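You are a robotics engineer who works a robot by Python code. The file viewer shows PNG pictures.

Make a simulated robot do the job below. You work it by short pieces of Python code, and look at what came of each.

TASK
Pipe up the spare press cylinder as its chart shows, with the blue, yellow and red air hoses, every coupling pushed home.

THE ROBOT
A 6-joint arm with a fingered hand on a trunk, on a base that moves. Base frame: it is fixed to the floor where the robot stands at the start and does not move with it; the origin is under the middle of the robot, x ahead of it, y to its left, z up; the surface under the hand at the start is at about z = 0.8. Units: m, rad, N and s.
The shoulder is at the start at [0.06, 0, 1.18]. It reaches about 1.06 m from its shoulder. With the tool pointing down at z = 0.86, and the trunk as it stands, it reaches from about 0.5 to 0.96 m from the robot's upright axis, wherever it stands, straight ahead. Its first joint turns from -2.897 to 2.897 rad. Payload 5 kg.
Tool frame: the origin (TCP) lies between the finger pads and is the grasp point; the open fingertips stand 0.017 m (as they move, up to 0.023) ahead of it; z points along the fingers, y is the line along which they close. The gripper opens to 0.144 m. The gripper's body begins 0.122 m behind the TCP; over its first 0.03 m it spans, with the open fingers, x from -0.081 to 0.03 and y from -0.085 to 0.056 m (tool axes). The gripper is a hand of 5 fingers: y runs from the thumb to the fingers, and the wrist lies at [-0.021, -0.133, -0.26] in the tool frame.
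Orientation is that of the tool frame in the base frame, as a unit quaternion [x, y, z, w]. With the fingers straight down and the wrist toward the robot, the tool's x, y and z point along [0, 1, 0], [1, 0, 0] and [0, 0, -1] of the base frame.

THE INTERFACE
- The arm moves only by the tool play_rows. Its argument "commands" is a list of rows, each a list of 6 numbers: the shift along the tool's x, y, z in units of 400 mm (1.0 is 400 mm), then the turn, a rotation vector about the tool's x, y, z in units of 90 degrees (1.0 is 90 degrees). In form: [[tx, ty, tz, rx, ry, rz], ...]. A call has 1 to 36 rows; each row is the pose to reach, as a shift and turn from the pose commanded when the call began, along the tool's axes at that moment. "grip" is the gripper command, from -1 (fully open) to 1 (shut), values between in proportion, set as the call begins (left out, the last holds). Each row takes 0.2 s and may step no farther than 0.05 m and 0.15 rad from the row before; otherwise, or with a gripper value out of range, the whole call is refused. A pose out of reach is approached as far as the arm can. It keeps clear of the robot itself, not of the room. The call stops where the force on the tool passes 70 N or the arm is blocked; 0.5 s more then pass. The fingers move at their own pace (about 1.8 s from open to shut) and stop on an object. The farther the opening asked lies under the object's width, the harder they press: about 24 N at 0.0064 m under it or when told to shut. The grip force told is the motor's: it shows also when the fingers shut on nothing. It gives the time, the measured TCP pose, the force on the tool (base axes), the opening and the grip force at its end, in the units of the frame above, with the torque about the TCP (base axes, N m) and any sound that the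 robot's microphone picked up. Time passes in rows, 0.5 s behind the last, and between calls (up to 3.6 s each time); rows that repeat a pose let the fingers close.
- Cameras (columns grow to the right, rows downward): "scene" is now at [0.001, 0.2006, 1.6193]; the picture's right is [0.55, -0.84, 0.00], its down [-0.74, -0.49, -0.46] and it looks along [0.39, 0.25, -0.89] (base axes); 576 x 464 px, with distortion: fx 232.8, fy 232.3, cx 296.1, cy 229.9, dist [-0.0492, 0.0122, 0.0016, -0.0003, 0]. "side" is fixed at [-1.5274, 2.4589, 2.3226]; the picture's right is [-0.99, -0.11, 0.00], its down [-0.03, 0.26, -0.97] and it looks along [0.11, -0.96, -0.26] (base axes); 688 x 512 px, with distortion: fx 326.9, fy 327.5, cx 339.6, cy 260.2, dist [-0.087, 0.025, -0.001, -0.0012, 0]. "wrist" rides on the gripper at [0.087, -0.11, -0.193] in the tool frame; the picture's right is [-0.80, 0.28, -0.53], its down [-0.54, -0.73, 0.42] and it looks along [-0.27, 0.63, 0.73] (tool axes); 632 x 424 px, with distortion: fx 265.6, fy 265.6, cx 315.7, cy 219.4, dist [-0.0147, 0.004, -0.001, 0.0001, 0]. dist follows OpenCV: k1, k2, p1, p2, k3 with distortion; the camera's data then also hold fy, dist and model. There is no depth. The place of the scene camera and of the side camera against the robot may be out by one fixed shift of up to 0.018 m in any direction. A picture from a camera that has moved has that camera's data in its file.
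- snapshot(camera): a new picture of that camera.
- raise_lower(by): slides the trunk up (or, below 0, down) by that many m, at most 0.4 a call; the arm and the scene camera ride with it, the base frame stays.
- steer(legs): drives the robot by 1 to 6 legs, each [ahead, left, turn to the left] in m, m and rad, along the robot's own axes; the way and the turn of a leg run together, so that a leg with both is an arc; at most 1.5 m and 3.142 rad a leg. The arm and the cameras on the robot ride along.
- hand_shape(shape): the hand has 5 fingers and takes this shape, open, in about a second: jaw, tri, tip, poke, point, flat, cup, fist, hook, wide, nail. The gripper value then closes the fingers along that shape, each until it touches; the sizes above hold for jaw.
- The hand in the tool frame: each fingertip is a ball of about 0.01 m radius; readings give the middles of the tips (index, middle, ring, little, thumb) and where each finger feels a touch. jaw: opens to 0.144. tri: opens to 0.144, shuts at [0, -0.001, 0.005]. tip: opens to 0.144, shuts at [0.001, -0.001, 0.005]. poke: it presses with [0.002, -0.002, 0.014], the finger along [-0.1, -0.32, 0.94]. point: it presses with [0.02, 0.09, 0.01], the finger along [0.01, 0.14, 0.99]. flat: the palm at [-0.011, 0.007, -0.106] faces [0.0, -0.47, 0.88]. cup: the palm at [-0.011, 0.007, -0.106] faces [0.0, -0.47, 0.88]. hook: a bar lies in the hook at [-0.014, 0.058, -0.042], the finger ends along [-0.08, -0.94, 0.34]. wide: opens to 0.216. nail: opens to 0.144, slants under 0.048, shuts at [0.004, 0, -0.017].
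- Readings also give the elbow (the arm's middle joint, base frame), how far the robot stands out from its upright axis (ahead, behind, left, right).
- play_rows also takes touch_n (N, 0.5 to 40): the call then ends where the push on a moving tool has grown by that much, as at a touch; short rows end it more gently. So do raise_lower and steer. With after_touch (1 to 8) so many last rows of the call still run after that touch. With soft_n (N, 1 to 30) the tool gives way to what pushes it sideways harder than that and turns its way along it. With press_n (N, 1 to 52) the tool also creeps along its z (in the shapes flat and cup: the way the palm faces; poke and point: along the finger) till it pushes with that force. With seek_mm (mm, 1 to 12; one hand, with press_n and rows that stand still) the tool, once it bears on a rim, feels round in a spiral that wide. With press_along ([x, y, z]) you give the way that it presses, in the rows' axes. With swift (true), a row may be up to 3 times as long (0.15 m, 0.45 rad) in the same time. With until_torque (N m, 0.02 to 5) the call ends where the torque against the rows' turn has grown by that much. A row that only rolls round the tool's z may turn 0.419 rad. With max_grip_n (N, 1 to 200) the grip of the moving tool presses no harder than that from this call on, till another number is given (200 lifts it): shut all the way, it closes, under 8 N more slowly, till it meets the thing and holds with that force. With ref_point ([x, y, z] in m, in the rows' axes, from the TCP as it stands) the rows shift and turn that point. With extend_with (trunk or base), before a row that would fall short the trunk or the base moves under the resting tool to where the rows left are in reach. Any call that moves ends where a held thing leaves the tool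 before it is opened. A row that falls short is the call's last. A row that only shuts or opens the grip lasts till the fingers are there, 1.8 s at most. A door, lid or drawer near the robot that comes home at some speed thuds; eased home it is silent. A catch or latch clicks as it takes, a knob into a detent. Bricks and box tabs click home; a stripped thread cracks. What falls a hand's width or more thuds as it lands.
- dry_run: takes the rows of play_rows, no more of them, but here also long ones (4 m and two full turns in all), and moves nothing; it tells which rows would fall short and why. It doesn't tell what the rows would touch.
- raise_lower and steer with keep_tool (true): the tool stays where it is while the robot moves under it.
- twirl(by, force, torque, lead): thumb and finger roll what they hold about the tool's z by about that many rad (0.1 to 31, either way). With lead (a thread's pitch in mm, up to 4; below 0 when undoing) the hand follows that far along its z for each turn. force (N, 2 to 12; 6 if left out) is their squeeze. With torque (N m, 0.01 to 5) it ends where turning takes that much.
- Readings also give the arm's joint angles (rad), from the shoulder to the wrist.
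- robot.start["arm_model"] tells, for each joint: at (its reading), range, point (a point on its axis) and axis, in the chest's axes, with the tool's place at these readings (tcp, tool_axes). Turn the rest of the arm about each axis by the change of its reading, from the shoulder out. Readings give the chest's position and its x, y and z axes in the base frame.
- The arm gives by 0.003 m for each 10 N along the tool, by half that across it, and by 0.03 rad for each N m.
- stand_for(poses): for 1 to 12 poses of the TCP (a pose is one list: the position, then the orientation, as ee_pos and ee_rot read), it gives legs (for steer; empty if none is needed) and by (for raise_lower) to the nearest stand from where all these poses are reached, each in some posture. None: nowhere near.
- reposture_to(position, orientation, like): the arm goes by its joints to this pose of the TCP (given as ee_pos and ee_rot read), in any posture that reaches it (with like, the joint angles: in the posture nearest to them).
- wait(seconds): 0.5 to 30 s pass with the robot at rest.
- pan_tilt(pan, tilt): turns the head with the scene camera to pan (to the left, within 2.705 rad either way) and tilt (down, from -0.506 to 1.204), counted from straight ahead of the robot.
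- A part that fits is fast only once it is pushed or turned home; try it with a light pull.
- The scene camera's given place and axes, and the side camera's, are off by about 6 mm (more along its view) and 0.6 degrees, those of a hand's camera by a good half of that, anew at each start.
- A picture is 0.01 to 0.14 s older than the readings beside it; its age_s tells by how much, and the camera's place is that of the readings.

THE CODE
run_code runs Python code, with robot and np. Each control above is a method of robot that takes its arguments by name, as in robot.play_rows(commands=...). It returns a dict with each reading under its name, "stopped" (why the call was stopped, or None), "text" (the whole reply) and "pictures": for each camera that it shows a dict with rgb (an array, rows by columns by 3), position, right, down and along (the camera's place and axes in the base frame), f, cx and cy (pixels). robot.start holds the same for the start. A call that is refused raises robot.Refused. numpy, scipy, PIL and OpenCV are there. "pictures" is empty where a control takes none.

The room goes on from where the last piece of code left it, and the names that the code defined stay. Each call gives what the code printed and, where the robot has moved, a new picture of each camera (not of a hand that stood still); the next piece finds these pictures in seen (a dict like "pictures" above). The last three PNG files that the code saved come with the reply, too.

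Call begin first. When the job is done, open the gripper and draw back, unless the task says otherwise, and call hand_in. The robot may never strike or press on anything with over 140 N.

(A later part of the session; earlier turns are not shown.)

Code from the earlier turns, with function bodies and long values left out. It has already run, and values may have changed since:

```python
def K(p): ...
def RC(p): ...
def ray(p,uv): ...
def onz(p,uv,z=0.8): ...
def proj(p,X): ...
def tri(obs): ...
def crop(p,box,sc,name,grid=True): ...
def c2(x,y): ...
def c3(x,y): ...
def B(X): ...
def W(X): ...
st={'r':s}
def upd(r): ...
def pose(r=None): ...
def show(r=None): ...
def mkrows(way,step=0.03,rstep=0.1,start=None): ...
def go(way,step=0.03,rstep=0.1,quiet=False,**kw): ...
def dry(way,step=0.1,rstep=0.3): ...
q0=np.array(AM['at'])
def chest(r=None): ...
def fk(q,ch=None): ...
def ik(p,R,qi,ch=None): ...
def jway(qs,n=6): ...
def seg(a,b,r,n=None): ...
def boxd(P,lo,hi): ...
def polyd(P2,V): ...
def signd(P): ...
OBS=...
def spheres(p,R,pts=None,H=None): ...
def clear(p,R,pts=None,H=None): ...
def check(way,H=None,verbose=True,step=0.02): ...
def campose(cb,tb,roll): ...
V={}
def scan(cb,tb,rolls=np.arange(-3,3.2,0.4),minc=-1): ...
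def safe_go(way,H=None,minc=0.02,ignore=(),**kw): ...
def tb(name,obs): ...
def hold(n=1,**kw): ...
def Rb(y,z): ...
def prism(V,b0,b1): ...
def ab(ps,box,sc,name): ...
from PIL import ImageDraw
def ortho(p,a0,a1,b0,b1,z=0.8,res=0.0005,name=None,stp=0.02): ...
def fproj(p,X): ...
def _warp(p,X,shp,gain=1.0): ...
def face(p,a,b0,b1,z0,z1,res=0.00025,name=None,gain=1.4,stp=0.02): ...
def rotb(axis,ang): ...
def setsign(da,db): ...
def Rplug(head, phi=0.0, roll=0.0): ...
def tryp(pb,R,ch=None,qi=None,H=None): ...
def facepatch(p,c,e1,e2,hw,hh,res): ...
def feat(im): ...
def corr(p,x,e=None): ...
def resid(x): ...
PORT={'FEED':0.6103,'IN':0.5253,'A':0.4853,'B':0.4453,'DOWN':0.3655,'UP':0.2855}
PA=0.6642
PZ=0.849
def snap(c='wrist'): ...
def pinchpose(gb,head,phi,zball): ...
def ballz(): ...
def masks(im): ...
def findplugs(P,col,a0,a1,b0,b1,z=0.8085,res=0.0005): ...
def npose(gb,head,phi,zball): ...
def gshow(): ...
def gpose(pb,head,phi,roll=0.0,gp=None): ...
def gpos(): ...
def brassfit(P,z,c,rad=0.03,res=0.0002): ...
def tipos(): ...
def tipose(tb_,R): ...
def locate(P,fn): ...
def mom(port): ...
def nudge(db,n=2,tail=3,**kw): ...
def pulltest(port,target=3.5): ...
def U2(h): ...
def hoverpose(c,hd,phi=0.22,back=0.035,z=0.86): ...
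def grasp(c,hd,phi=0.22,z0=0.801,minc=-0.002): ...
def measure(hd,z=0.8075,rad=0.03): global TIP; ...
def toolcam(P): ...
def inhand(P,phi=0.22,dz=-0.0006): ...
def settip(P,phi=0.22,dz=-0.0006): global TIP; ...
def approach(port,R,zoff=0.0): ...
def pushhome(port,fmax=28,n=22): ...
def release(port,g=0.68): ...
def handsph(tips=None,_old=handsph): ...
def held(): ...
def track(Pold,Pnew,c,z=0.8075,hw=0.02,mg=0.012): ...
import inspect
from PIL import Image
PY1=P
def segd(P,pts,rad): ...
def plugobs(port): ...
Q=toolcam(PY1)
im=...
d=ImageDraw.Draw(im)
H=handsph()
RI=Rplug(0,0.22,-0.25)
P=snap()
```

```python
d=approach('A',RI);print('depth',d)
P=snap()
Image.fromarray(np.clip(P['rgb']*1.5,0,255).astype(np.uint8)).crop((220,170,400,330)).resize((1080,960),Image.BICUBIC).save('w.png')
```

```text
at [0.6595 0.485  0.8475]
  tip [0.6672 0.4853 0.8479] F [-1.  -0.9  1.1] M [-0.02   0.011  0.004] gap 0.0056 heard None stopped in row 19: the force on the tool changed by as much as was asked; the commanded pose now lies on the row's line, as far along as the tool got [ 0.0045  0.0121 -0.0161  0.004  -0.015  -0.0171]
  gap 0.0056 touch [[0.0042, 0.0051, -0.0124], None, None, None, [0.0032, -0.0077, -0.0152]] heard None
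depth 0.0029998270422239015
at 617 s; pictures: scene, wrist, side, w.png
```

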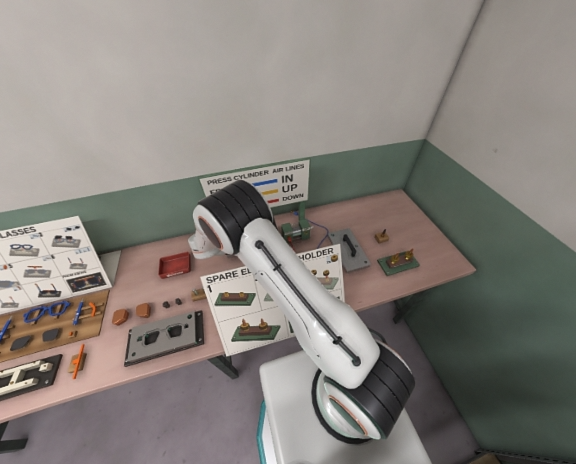

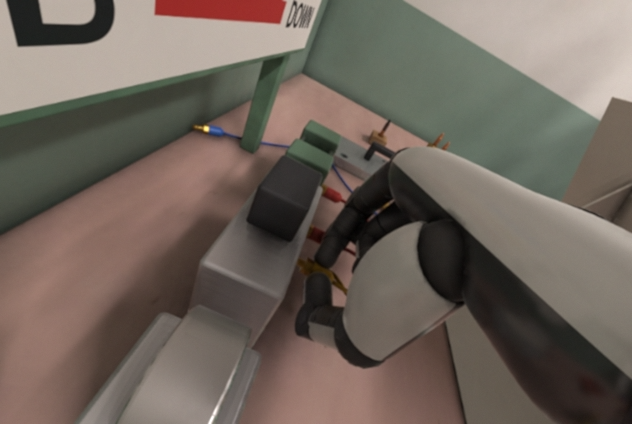

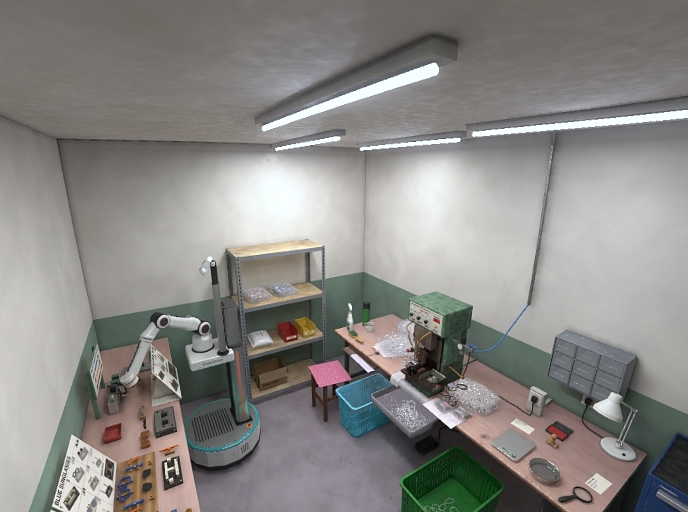

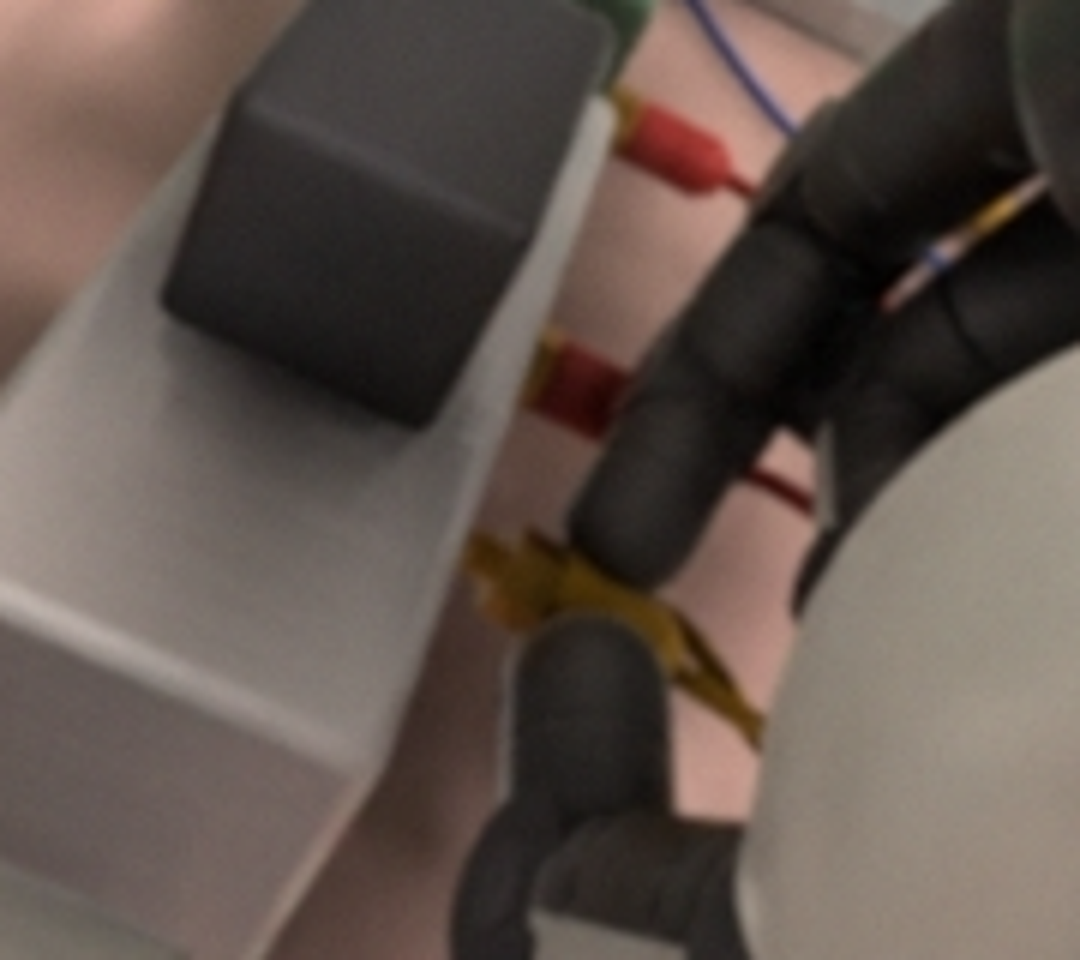

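```python
nudge([0.001,-0.0006,0.001]);mom('A')
nudge([0.0015,0,0]);F,M=mom('A')
nudge([0.0015,np.clip(-M[2]*0.012,-0.001,0.001),np.clip(M[1]*0.012,-0.001,0.001)]);F,M=mom('A')
gshow()
P=snap()
Image.fromarray(np.clip(P['rgb']*1.5,0,255).astype(np.uint8)).crop((220,170,400,330)).resize((1080,960),Image.BICUBIC).save('w.png')
```

```text
tip [0.6676 0.4846 0.8487] F [-2.9 -0.3  0.6] M [ 0.012  0.017 -0.025] gap 0.0056 heard None None [ 0.0045  0.0121 -0.0161  0.004  -0.015  -0.0171]
  tip [0.6696 0.4854 0.8496] F [-6.1 -0.  -0.5] M [-0.005  0.005 -0.024] gap 0.0056 heard None None [ 0.0045  0.0121 -0.0161  0.0029 -0.015  -0.0175]
  tip [0.6701 0.4853 0.8491] F [-8.3 -1.2  0.9] M [ 0.021  0.039 -0.011] gap 0.0056 heard None None [ 0.0045  0.0121 -0.0161  0.0029 -0.015  -0.0175]
  gap 0.0056 touch [[0.0027, 0.0057, -0.0126], None, None, None, [0.0027, -0.0068, -0.0148]] heard None
at 621 s; pictures: scene, wrist, side, w.png
```

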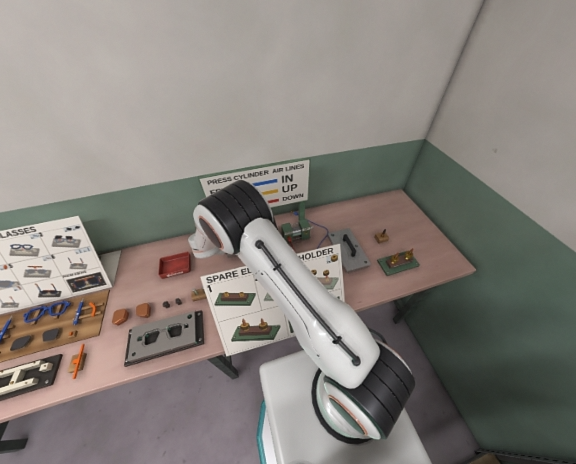

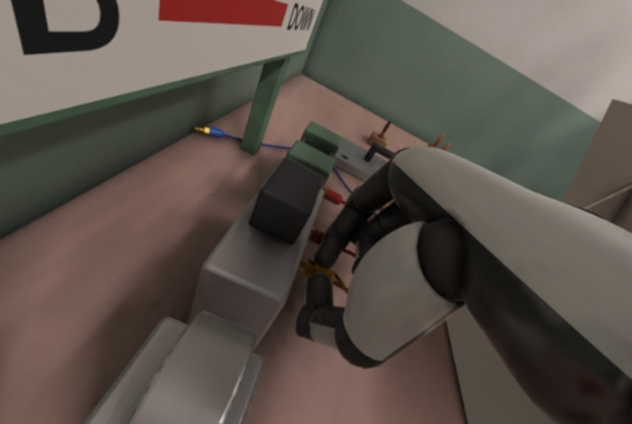

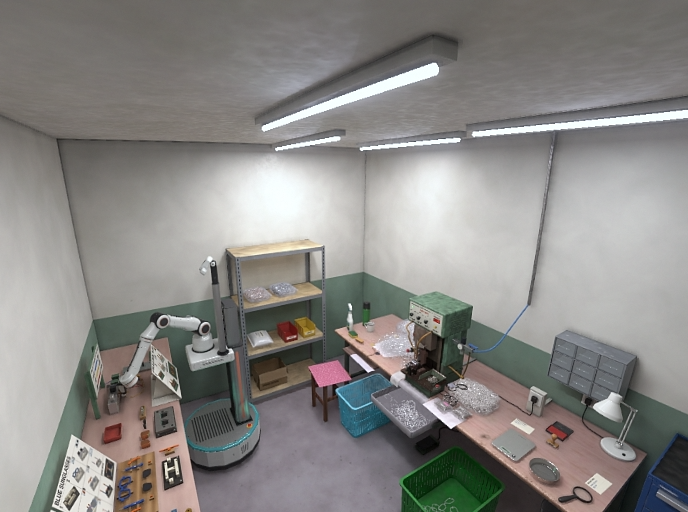

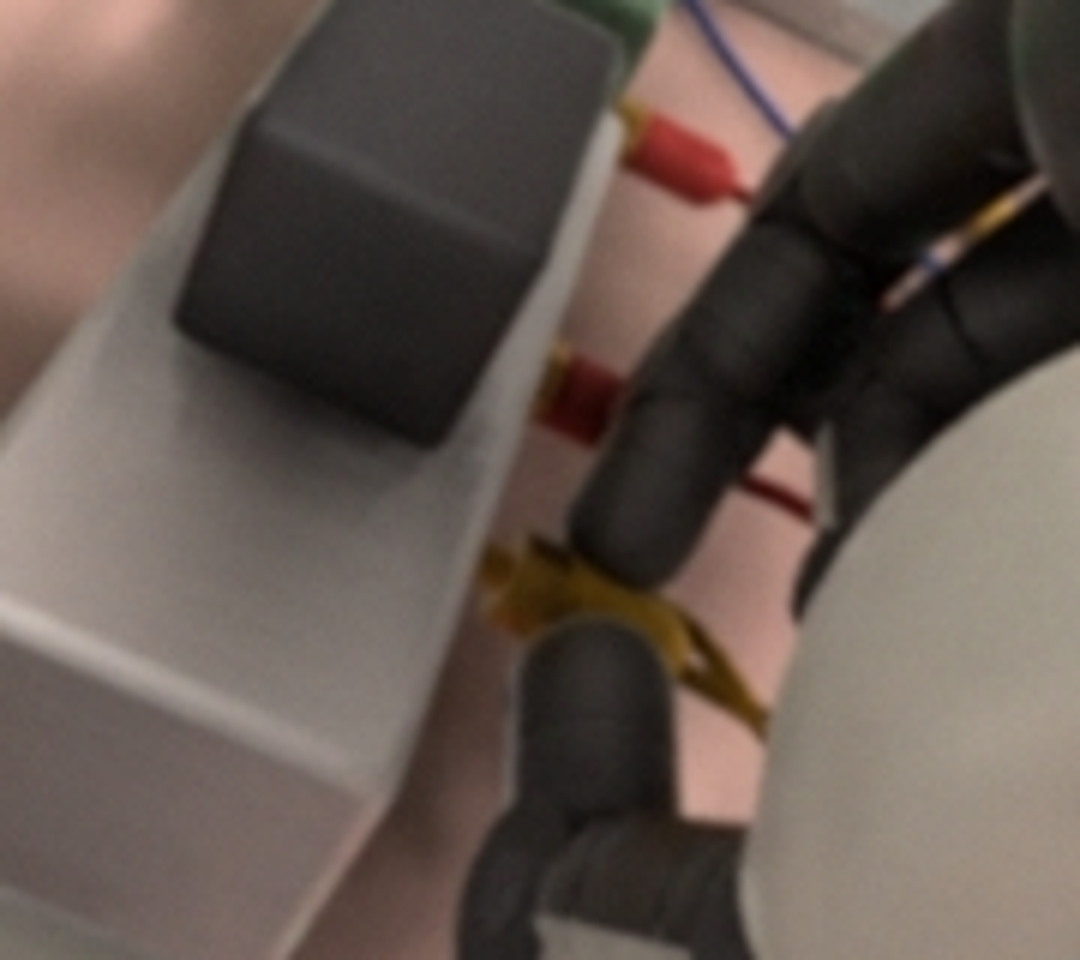

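```python
Pb_=dict(P);Pb_['rgb']=np.clip(P['rgb']*1.8,0,255).astype(np.uint8)
ortho(Pb_,0.615,0.675,0.43,0.51,0.849,0.00008,'o.png',0.005)
```

```text
at 621 s; pictures: o.png
```

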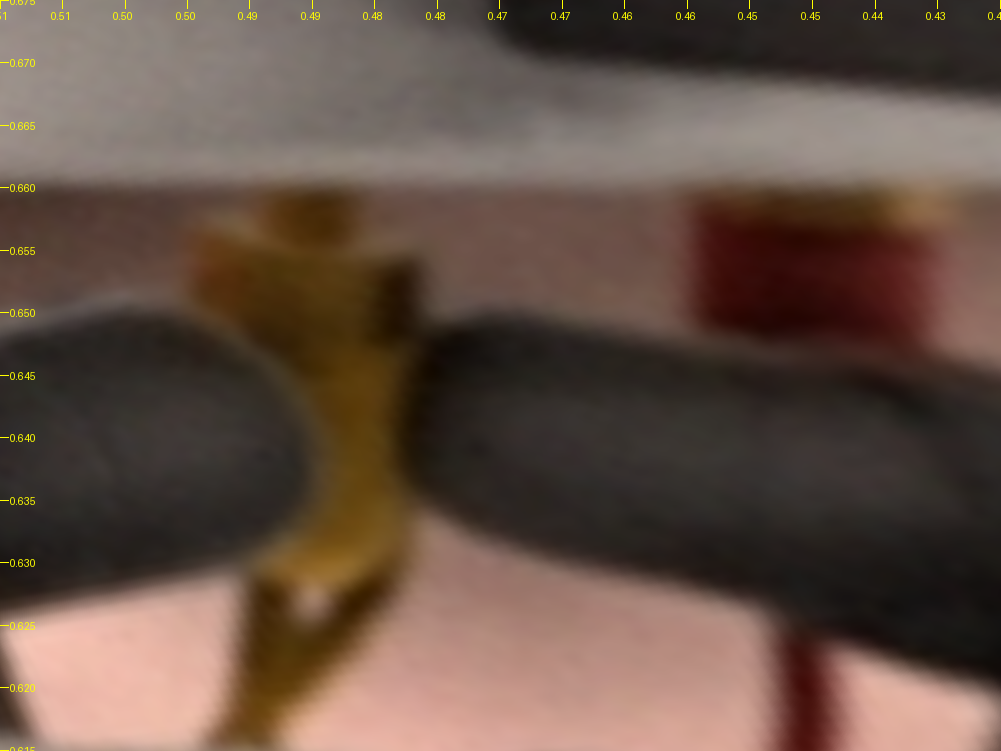

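```python
hold(5,grip=1,max_grip_n=20);gshow()
h=pushhome('A');print('heard',h);gshow()
if h:
    P=pulltest('A')
else: P=snap()
Pb_=dict(P);Pb_['rgb']=np.clip(P['rgb']*1.8,0,255).astype(np.uint8)
ortho(Pb_,0.615,0.675,0.43,0.51,0.849,0.00008,'o.png',0.005)
```

```text
gap 0.0048 touch [[0.0038, 0.0052, -0.013], None, None, None, [0.0036, -0.0072, -0.0154]] heard None
  tip [0.6704 0.4841 0.8489] F [-6.7 -0.7  1.3] M [-0.045  0.022 -0.047] gap 0.0048 heard None None [ 0.0061  0.0117 -0.0156  0.0031 -0.0147 -0.0187]
  tip [0.6732 0.4853 0.8499] F [-5.9 -1.5  0. ] M [0.002 0.019 0.024] gap 0.0047 heard None None [ 0.005   0.012  -0.0162  0.0027 -0.0136 -0.0186]
  tip [0.6734 0.4852 0.8501] F [-7.1 -0.8  1.8] M [0.011 0.02  0.001] gap 0.0052 heard None None [ 0.005   0.012  -0.0162  0.0027 -0.0136 -0.0186]
  tip [0.6735 0.4845 0.8505] F [-11.8  -1.2   2.1] M [-0.004  0.036 -0.027] gap 0.0052 heard None None [ 0.005   0.012  -0.0162  0.0023 -0.0145 -0.0179]
  tip [0.6741 0.4846 0.8508] F [-13.2  -1.4   2.7] M [-0.053  0.072 -0.009] gap 0.0049 heard None None [ 0.005   0.012  -0.0162  0.0023 -0.0145 -0.0179]
  tip [0.6765 0.4842 0.8524] F [-11.2  -0.8   0.8] M [-0.002 -0.005 -0.   ] gap 0.0048 heard None None [ 0.005   0.012  -0.0162  0.0023 -0.0145 -0.0179]
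  tip [0.6764 0.4854 0.8516] F [-15.    0.1   1.4] M [-0.003  0.013 -0.051] gap 0.0049 heard None None [ 0.005   0.012  -0.0162  0.0023 -0.0145 -0.0179]
  tip [0.6771 0.485  0.852 ] F [-15.7  -1.3   2.1] M [ 0.013 -0.01  -0.034] gap 0.0049 heard None None [ 0.005   0.012  -0.0162  0.0023 -0.0145 -0.0179]
  tip [0.6775 0.4855 0.8513] F [-16.   -2.6   2.4] M [0.012 0.009 0.002] gap 0.0048 heard None None [ 0.005   0.012  -0.0162  0.0023 -0.0145 -0.0179]
  tip [0.6796 0.4864 0.8534] F [-12.5  -1.5   2.8] M [ 0.03  -0.016  0.061] gap 0.0049 heard snap None [ 0.005   0.012  -0.0162  0.0033 -0.0136 -0.0185]
heard snap
  gap 0.0049 touch [[0.0033, 0.0051, -0.0121], None, None, None, [0.0021, -0.0068, -0.0148]] heard snap
  tip [0.6796 0.4864 0.8534] F [-12.5  -1.5   2.8] M [ 0.03  -0.016  0.061] gap 0.0049 heard snap None [ 0.005   0.012  -0.0162  0.0033 -0.0136 -0.0185]
  tip [0.6792 0.4865 0.8533] F [-9.4 -0.9  1.1] M [-0.01  -0.072  0.07 ] gap 0.0056 heard None None [ 0.005   0.012  -0.0162  0.0038 -0.0151 -0.0177]
  tip [0.6797 0.4853 0.8519] F [-1.2 -1.  -1.3] M [-0.037  0.013  0.063] gap 0.0055 heard None None [ 0.005   0.012  -0.0162  0.0053 -0.0151 -0.0183]
  tip [0.676  0.4852 0.8512] F [-2.  -3.6 -0.9] M [ 0.006  0.059 -0.101] gap 0.0043 heard None None [ 0.0082  0.0124 -0.0159  0.0051 -0.014  -0.0173]
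  tip [0.6757 0.4853 0.8513] F [ 5.6 -3.3 -0.9] M [-0.036  0.046 -0.015] gap 0.0041 heard None None [ 0.0086  0.0123 -0.0147  0.0069 -0.014  -0.017 ]
  tip [0.6759 0.4852 0.8513] F [ 1.1 -1.1 -0.5] M [-0.005  0.098 -0.081] gap 0.0041 heard None None [ 0.0078  0.0122 -0.0157  0.0069 -0.014  -0.017 ]
at 638 s; pictures: scene, wrist, side, o.png
```

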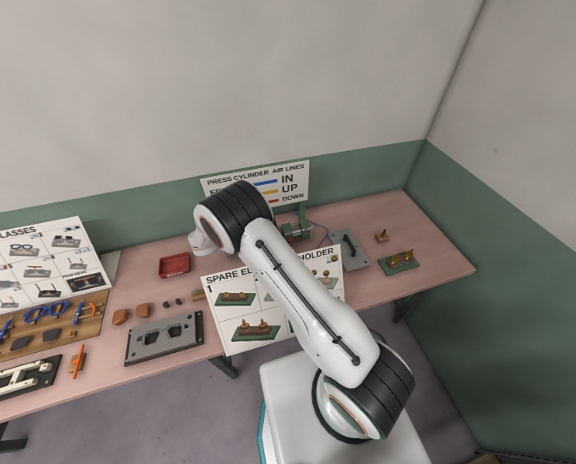

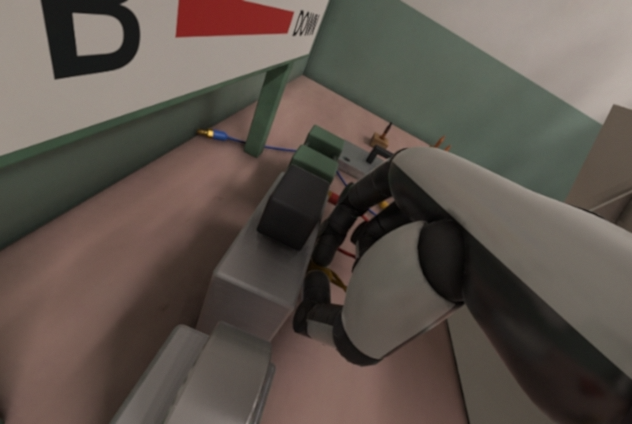

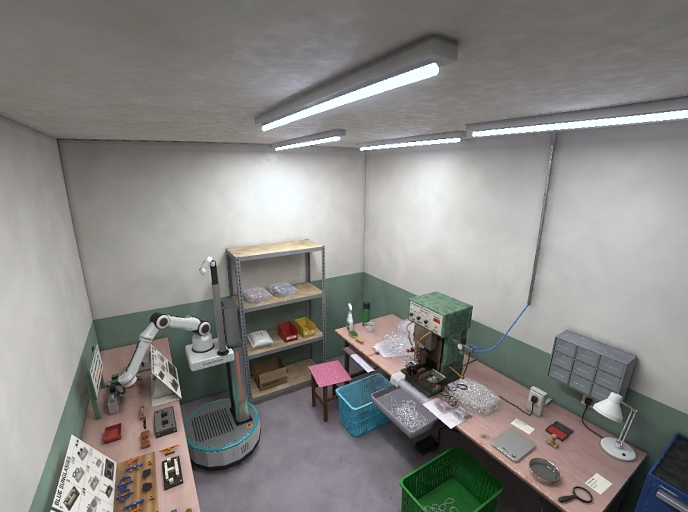

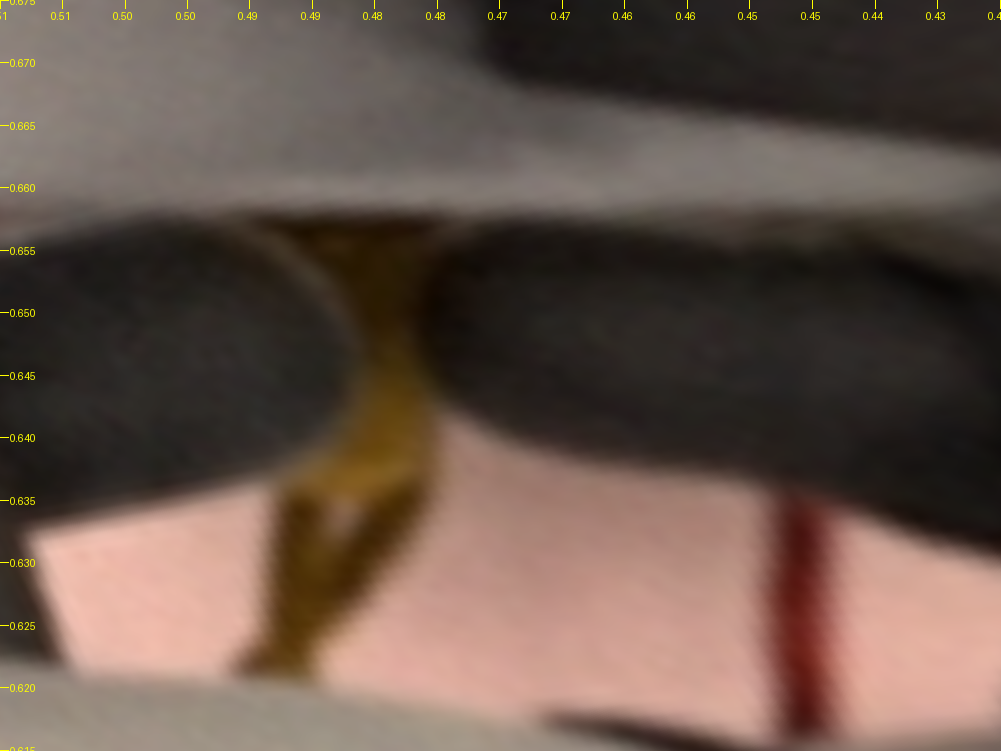

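```python
P=release('A',0.70);gshow()
r=safe_go([gpose([0.585,0.44,0.97],0,0.05)],step=0.015,minc=0.01)
P=snap();Image.fromarray(P['rgb']).resize((1264,848),Image.LANCZOS).save('w.png')
ortho(P,0.60,0.68,0.27,0.54,0.849,0.0002,'o2.png',0.01)
```

```text
gap 0.0226 touch None heard None
stop: None | t 643.0 | bench pos [0.6063 0.4815 0.8886] | F [-0.4 -0.2  0. ] T [-0.01 -0.03  0.  ] | gap 0.0226 0.0
   axes(bench) x [0.975 0.059 0.213] y [ 0.005 -0.969  0.246] z [ 0.221 -0.239 -0.945] q [-0.531, 0.763, 0.0, 1.747, -1.353, 1.442, 2.358]
  gap 0.0226 touch None heard None
min clear {'sign': 0.062, 'chart': 0.067, 'legL': 0.138, 'bench': 0.098, 'ribR': 0.099, 'ribL': 0.083, 'foot': 0.142, 'units': 0.055, 'knob': 0.058, 'gauge': 0.076, 'wood': 0.147, 'pB': 0.061, 'pDOWN': 0.101} ikerr 0.0 q end [-0.35  0.48  0.    1.86 -1.07  1.33  1.99]
stop: None | t 644.7 | bench pos [0.5826 0.4387 0.955 ] | F [ 0.2 -0.4 -0.1] T [-0.03  0.03 -0.02] | gap 0.0226 0.0
   axes(bench) x [ 0.999 -0.004  0.051] y [-0.005 -1.     0.005] z [ 0.051 -0.005 -0.999] q [-0.347, 0.489, 0.0, 1.852, -1.07, 1.328, 1.988]
at 645 s; pictures: scene, wrist, side, w.png, o2.png
```

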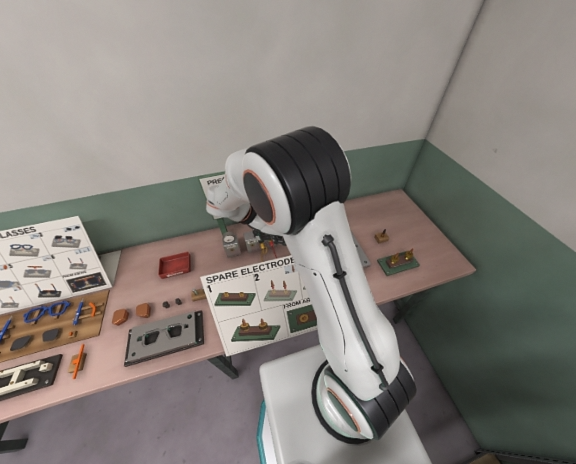

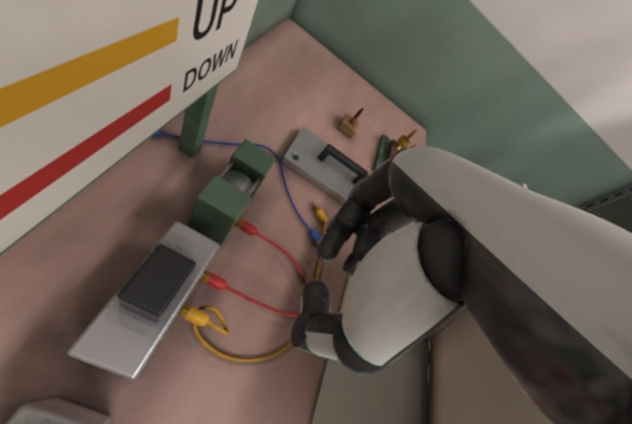

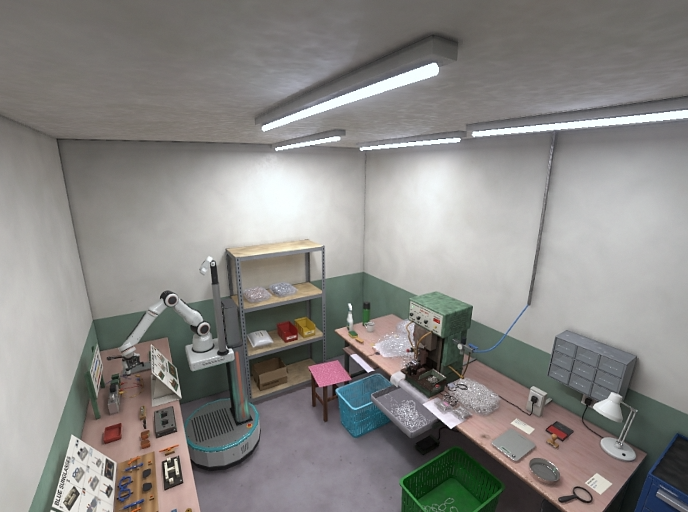

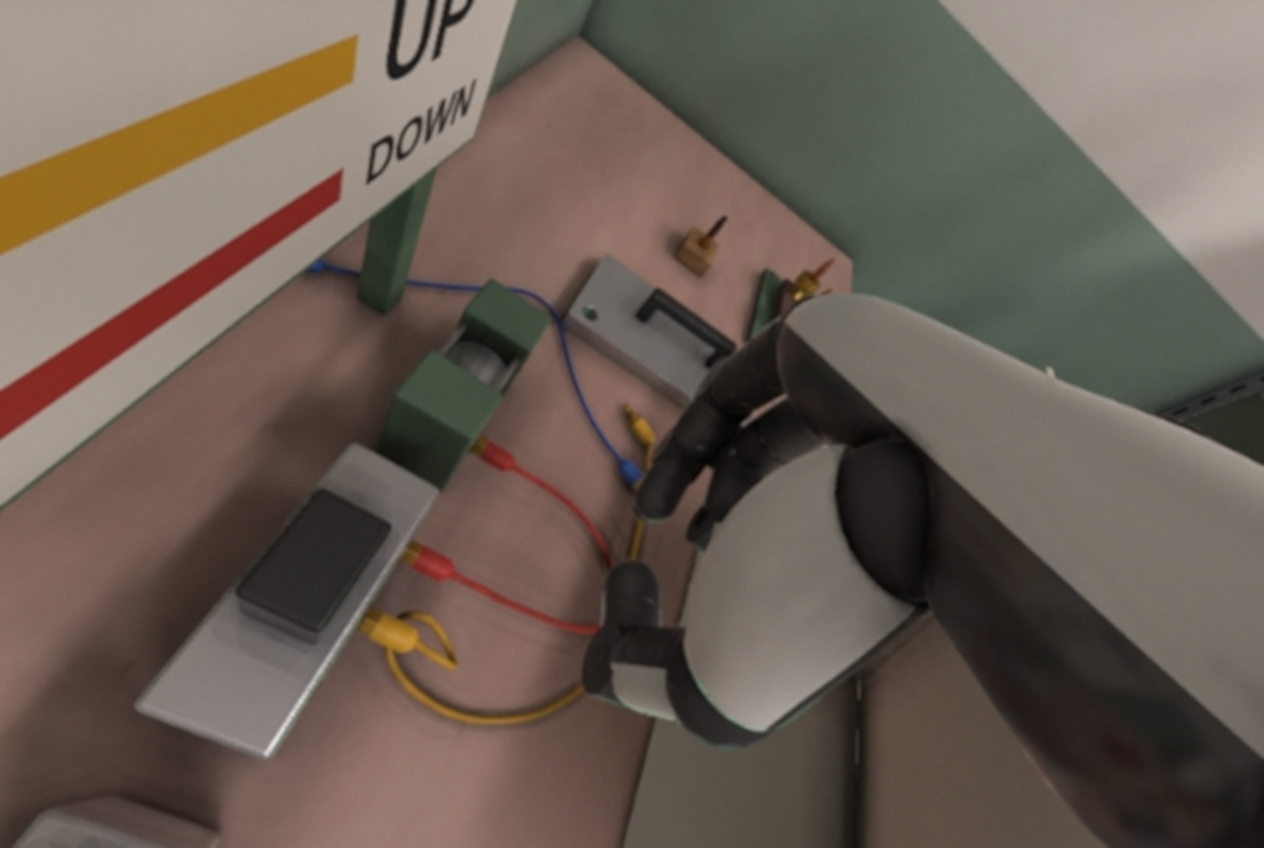

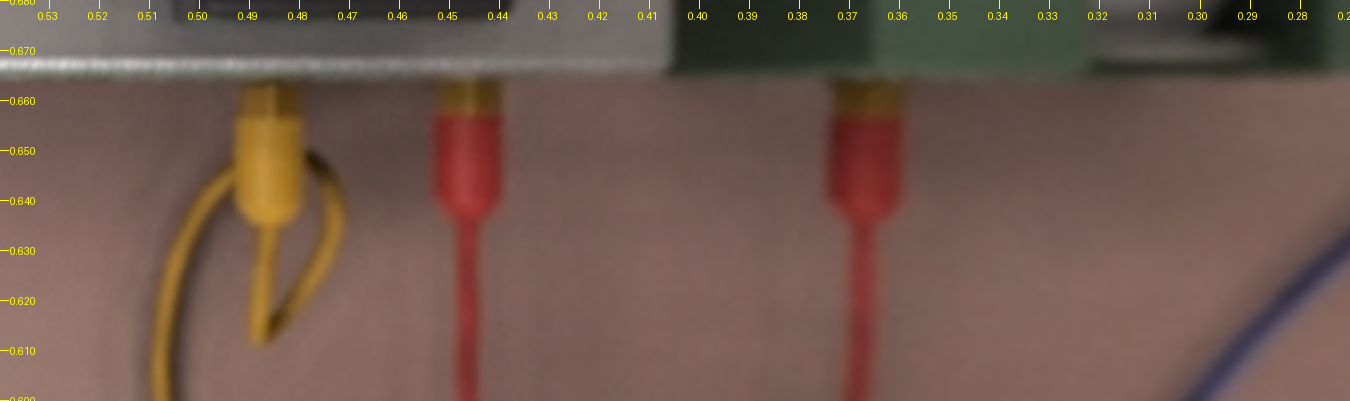

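```python
OBS['pA']=plugobs('A')
r=safe_go([gpose([0.52,0.24,1.12],0,0.0)],step=0.02,minc=0.02)
P=snap();Image.fromarray(P['rgb']).resize((1264,848),Image.LANCZOS).save('w.png')
ortho(P,0.42,0.80,0.1,0.62,0.805,0.0005,'o.png',0.02);V['ov1']=P
```

```text
min clear {'sign': 0.054, 'chart': 0.07, 'ribR': 0.075, 'ribL': 0.148, 'units': 0.117, 'knob': 0.103, 'gauge': 0.142, 'pB': 0.128, 'pDOWN': 0.131, 'pA': 0.131} ikerr 0.0 q end [ 0.05  0.05  0.    2.02 -1.1   1.36  1.48]
stop: None | t 648.3 | bench pos [0.515  0.2406 1.1041] | F [ 0.4 -0.7 -0.9] T [0.01 0.03 0.01] | gap 0.0226 0.2
   axes(bench) x [1.    0.002 0.003] y [ 0.002 -1.    -0.001] z [ 0.003  0.001 -1.   ] q [0.047, 0.052, 0.0, 2.021, -1.101, 1.354, 1.48]
at 648 s; pictures: scene, wrist, side, w.png, o.png
```

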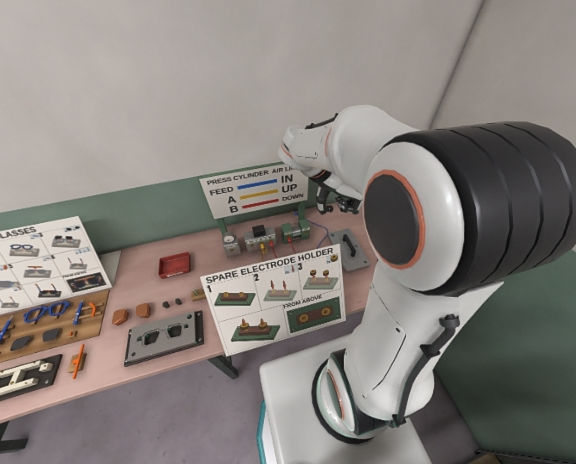

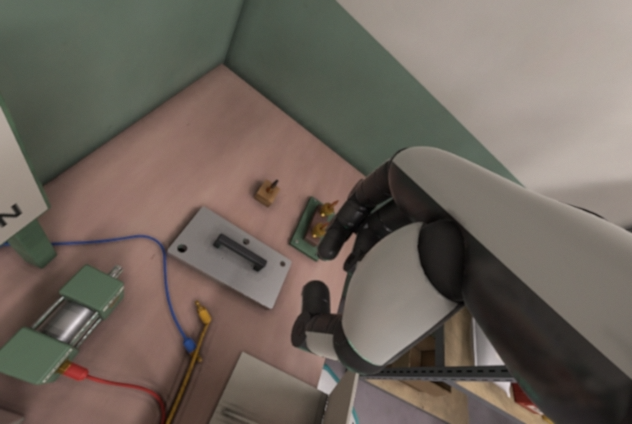

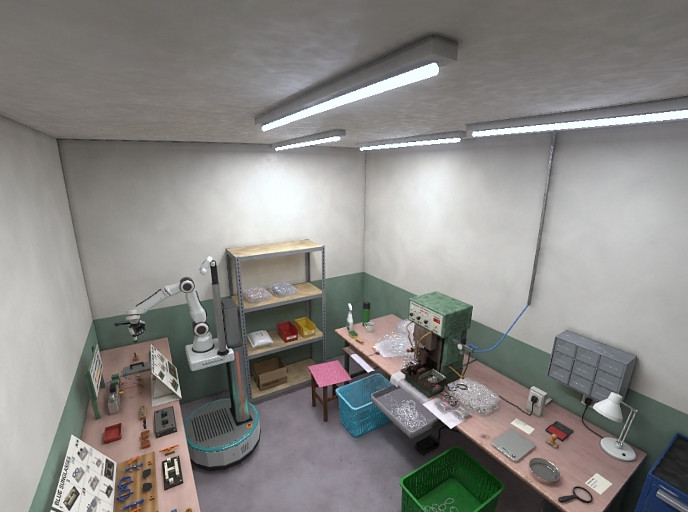

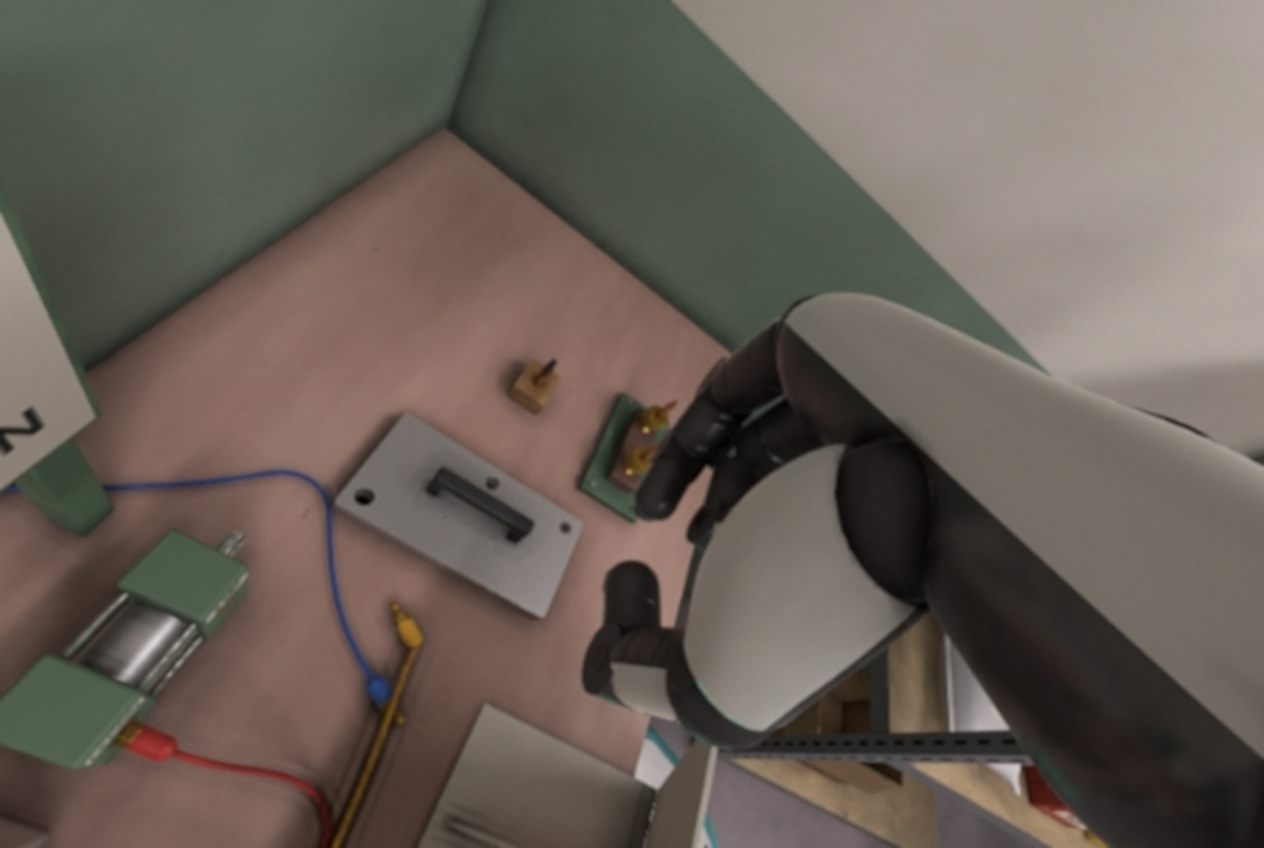

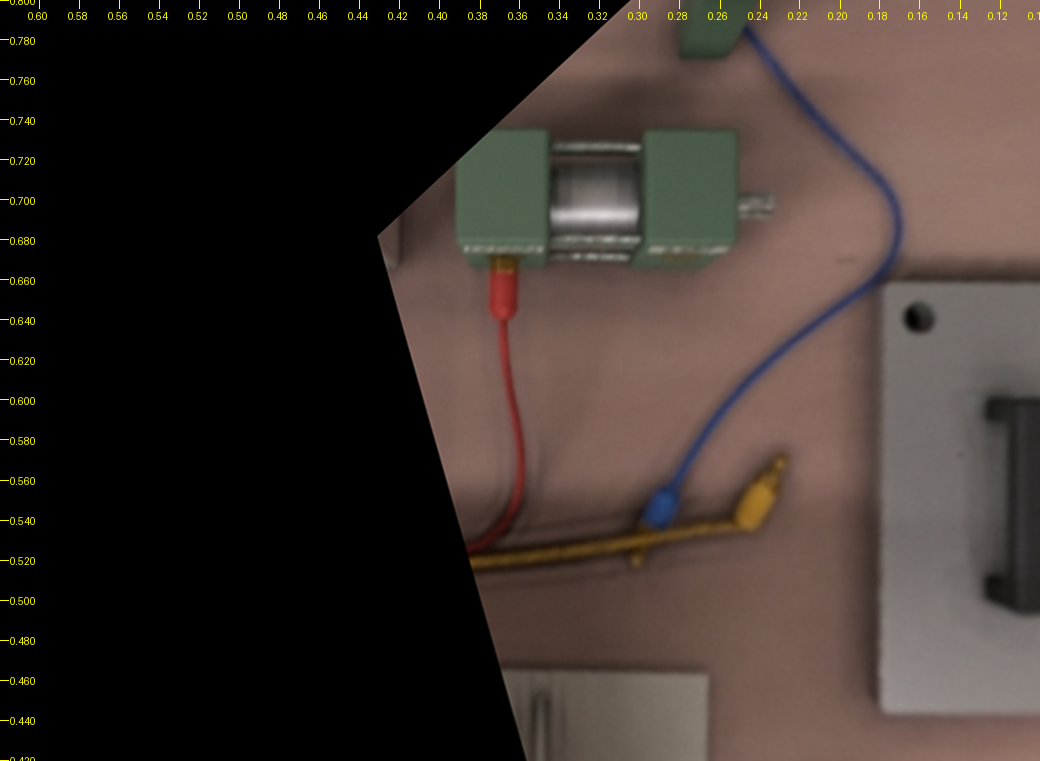

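```python
am=robot.start['arm_model']
print([ (j.get('range')) for j in (am['joints'] if 'joints' in am else am)] if True else '')
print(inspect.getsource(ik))
q0=np.array(st['r']['joint angles'])
for pos in ([0.545,0.29,0.811],[0.56,0.25,1.15]):
  print(pos)
  for sgn in (1,-1):
    q=q0.copy()
    for hd in np.arange(0,4.01,0.25)*sgn:
        p,R=gpose(pos,hd,0);q,e=ik(p,R,q);c=clear(p,R,fk(q)[2])
        print(round(hd,2),q.round(2),round(e,4),{k:round(v,3) for k,v in c.items() if v<0.03 and k!='bench'})
```

```text
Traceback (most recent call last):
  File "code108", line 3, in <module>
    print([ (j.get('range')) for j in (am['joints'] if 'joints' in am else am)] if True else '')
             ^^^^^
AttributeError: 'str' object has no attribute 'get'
at 648 s; pictures: none, as the robot has not moved
```

```python
print(am['range'])
q0=np.array(st['r']['joint angles'])
for pos in ([0.545,0.29,0.811],[0.56,0.25,1.15]):
  print(pos)
  for sgn in (1,-1):
    q=q0.copy()
    for hd in np.arange(0,4.01,0.25)*sgn:
        p,R=gpose(pos,hd,0);q,e=ik(p,R,q);c=clear(p,R,fk(q)[2])
        print(round(hd,2),q.round(2),round(e,4),{k:round(v,3) for k,v in c.items() if v<0.03 and k!='bench'})
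```

```text
[[-2.86234, 2.86234], [-1.46608, 2.05949], [0.0, 0.0], [0.03491, 2.56563], [-2.86234, 2.86234], [-2.86234, 2.86234], [-3.00197, 3.00197]]
[0.545, 0.29, 0.811]
0.0 [ 1.87  0.08  0.    2.57 -1.25  0.75  2.02] 0.0107 {'ribR': 0.028}
0.25 [ 1.88  0.09  0.    2.57 -1.35  0.67  1.92] 0.034 {'sign': 0.015, 'ribR': 0.022}
0.5 [ 1.91  0.09  0.    2.57 -1.44  0.55  1.8 ] 0.0557 {'sign': -0.013, 'ribR': 0.013}
0.75 [ 1.97  0.08  0.    2.57 -1.51  0.38  1.68] 0.0737 {'sign': -0.036, 'ribR': -0.011}
1.0 [ 2.06  0.07  0.    2.57 -1.56  0.14  1.54] 0.0853 {'sign': -0.05, 'ribR': -0.027, 'foot': 0.025}
1.25 [ 2.17  0.07  0.    2.57 -1.82 -0.13  1.62] 0.0876 {'sign': -0.043, 'ribR': -0.009, 'foot': 0.02}
1.5 [ 2.28  0.07  0.    2.57 -1.44 -0.41  1.06] 0.0799 {'sign': -0.043, 'ribR': -0.006, 'foot': 0.018}
1.75 [ 2.35  0.08  0.    2.57 -1.51 -0.63  0.97] 0.0643 {'sign': -0.028, 'ribR': -0.025, 'foot': 0.019}
2.0 [ 2.39  0.09  0.    2.57 -1.58 -0.79  0.86] 0.0438 {'sign': -0.007, 'ribR': -0.009, 'foot': 0.022}
2.25 [ 2.41  0.08  0.    2.57 -1.67 -0.91  0.77] 0.0208 {'sign': -0.01, 'ribR': 0.025, 'foot': 0.028}
2.5 [ 2.42  0.08  0.    2.55 -1.77 -1.    0.7 ] 0.0 {'sign': -0.005}
2.75 [ 2.41  0.13  0.    2.44 -1.95 -1.15  0.75] 0.0 {'sign': 0.023, 'units': 0.03}
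3.0 [ 2.38  0.18  0.    2.33 -2.07 -1.31  0.76] 0.0 {}
3.25 [ 2.35  0.23  0.    2.22 -2.17 -1.46  0.74] 0.0 {}
3.5 [ 2.31  0.28  0.    2.13 -2.25 -1.59  0.7 ] 0.0 {}
3.75 [ 2.26  0.31  0.    2.05 -2.33 -1.71  0.64] 0.0 {}
4.0 [ 2.21  0.34  0.    2.   -2.41 -1.79  0.55] 0.0 {'foot': 0.029}
-0.0 [ 1.87  0.08  0.    2.57 -1.25  0.75  2.02] 0.0107 {'ribR': 0.028}
-0.25 [ 1.87  0.1   0.    2.5  -1.12  0.86  2.05] 0.0 {}
-0.5 [ 1.89  0.15  0.    2.39 -0.99  1.    2.06] 0.0 {}
-0.75 [ 1.91  0.21  0.    2.28 -0.88  1.14  2.09] 0.0 {'ribR': 0.026}
-1.0 [ 1.95  0.25  0.    2.18 -0.79  1.27  2.14] 0.0 {'ribR': 0.026}
-1.25 [ 2.    0.3   0.    2.09 -0.7   1.37  2.21] 0.0 {'foot': 0.025}
-1.5 [ 2.04  0.33  0.    2.02 -0.61  1.44  2.31] 0.0 {'chart': 0.024, 'foot': 0.023}
-1.75 [ 2.1   0.35  0.    1.98 -0.5   1.48  2.43] 0.0 {'chart': 0.019, 'foot': 0.023}
-2.0 [ 2.15  0.35  0.    1.97 -0.38  1.47  2.57] 0.0 {'chart': 0.023, 'ribR': 0.029, 'foot': 0.025}
-2.25 [ 2.2   0.34  0.    1.99 -0.24  1.42  2.72] 0.0 {'ribR': 0.03, 'foot': 0.029}
-2.5 [ 2.25  0.32  0.    2.04 -0.09  1.34  2.87] 0.0 {}
-2.75 [2.31 0.29 0.   2.11 0.07 1.24 3.  ] 0.0048 {}
-3.0 [2.39 0.24 0.   2.24 0.3  1.11 3.  ] 0.0316 {}
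-3.25 [2.45 0.18 0.   2.42 0.59 0.93 3.  ] 0.0477 {}
-3.5 [2.46 0.12 0.   2.57 0.91 0.76 3.  ] 0.052 {'sign': 0.027, 'units': 0.03}
-3.75 [2.49 0.17 0.   2.57 1.12 0.72 3.  ] 0.0579 {'sign': -0.002}
-4.0 [2.48 0.21 0.   2.57 1.37 0.67 3.  ] 0.073 {'sign': -0.01, 'ribR': 0.029, 'foot': 0.03}
[0.56, 0.25, 1.15]
0.0 [ 1.95 -0.54  0.    2.46 -1.13  1.28  1.17] 0.0 {}
0.25 [ 1.98 -0.63  0.    2.56 -1.08  1.06  1.05] 0.0 {}
0.5 [ 2.03 -0.65  0.    2.57 -0.98  0.9   0.82] 0.0157 {}
0.75 [ 2.09 -0.67  0.    2.57 -0.81  0.74  0.51] 0.0283 {}
1.0 [ 2.17 -0.68  0.    2.57 -0.54  0.61  0.1 ] 0.0347 {}
1.25 [ 2.26 -0.68  0.    2.57 -0.2   0.54 -0.42] 0.0342 {}
1.5 [ 2.34 -0.67  0.    2.57  0.12  0.57 -0.97] 0.0269 {}
1.75 [ 2.4  -0.65  0.    2.57  0.33  0.67 -1.44] 0.0136 {}
2.0 [ 2.45 -0.62  0.    2.55  0.42  0.81 -1.82] 0.0 {}
2.25 [ 2.47 -0.53  0.    2.44  0.37  1.02 -2.11] 0.0 {}
2.5 [ 2.47 -0.44  0.    2.33  0.28  1.23 -2.36] 0.0 {}
2.75 [ 2.46 -0.35  0.    2.21  0.16  1.44 -2.6 ] 0.0 {}
3.0 [ 2.43 -0.26  0.    2.09  0.01  1.65 -2.84] 0.0 {}
3.25 [ 2.38 -0.21  0.    2.   -0.13  1.78 -3.  ] 0.0198 {}
3.5 [ 2.28 -0.22  0.    2.02 -0.23  1.74 -3.  ] 0.0718 {}
3.75 [ 2.18 -0.26  0.    2.07 -0.31  1.68 -3.  ] 0.1217 {}
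4.0 [ 2.07 -0.31  0.    2.17 -0.4   1.58 -3.  ] 0.1682 {}
-0.0 [ 1.95 -0.54  0.    2.46 -1.13  1.28  1.17] 0.0 {}
-0.25 [ 1.95 -0.45  0.    2.34 -1.16  1.49  1.26] 0.0 {}
-0.5 [ 1.96 -0.36  0.    2.23 -1.18  1.69  1.34] 0.0 {}
-0.75 [ 1.98 -0.27  0.    2.11 -1.2   1.89  1.4 ] 0.0 {}
-1.0 [ 2.02 -0.2   0.    1.99 -1.22  2.08  1.46] 0.0 {}
-1.25 [ 2.06 -0.13  0.    1.89 -1.23  2.26  1.52] 0.0 {}
-1.5 [ 2.1  -0.07  0.    1.8  -1.23  2.41  1.6 ] 0.0 {}
-1.75 [ 2.15 -0.04  0.    1.74 -1.18  2.51  1.73] 0.0 {}
-2.0 [ 2.2  -0.02  0.    1.72 -1.05  2.51  1.95] 0.0 {}
-2.25 [ 2.26 -0.03  0.    1.73 -0.84  2.41  2.24] 0.0 {}
-2.5 [ 2.31 -0.06  0.    1.78 -0.61  2.25  2.56] 0.0 {}
-2.75 [ 2.35 -0.11  0.    1.86 -0.38  2.07  2.86] 0.0 {}
-3.0 [ 2.42 -0.13  0.    1.9  -0.25  2.    3.  ] 0.0273 {}
-3.25 [ 2.52 -0.15  0.    1.95 -0.14  1.99  3.  ] 0.0803 {}
-3.5 [ 2.65 -0.28  0.    2.24  0.15  1.75  3.  ] 0.1296 {}
-3.75 [ 2.74 -0.41  0.    2.57  0.54  1.43  3.  ] 0.1646 {}
-4.0 [ 2.78 -0.35  0.    2.57  0.68  1.4   3.  ] 0.1972 {}
at 648 s; pictures: none, as the robot has not moved
```

```python
import types
used=set()
for k,v in list(globals().items()):
    if isinstance(v,types.FunctionType) and v.__globals__ is globals():
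        def names(co):
            s=set(co.co_names)
            for c_ in co.co_consts:
                if isinstance(c_,types.CodeType): s|=names(c_)
            return s
        used|={n for n in names(v.__code__) if n in globals() and not isinstance(globals()[n],(types.FunctionType,types.ModuleType))}
print(sorted(used))
```

```text
['ALL', 'AX', 'Bm', 'CR', 'CRt', 'CT', 'CTt', 'FE', 'GP', 'HT', 'JI', 'NPIN', 'OB', 'OBS', 'P3', 'PA', 'PIN', 'PORT', 'PT', 'PZ', 'RNG', 'Rot', 'SB', 'SIGN', 'T', 'TA0', 'TIP', 'XC', 'eA', 'eB', 'fns', 'q0', 'robot', 'st', 'tcp0', 'vks', 'x']
at 648 s; pictures: none, as the robot has not moved
```

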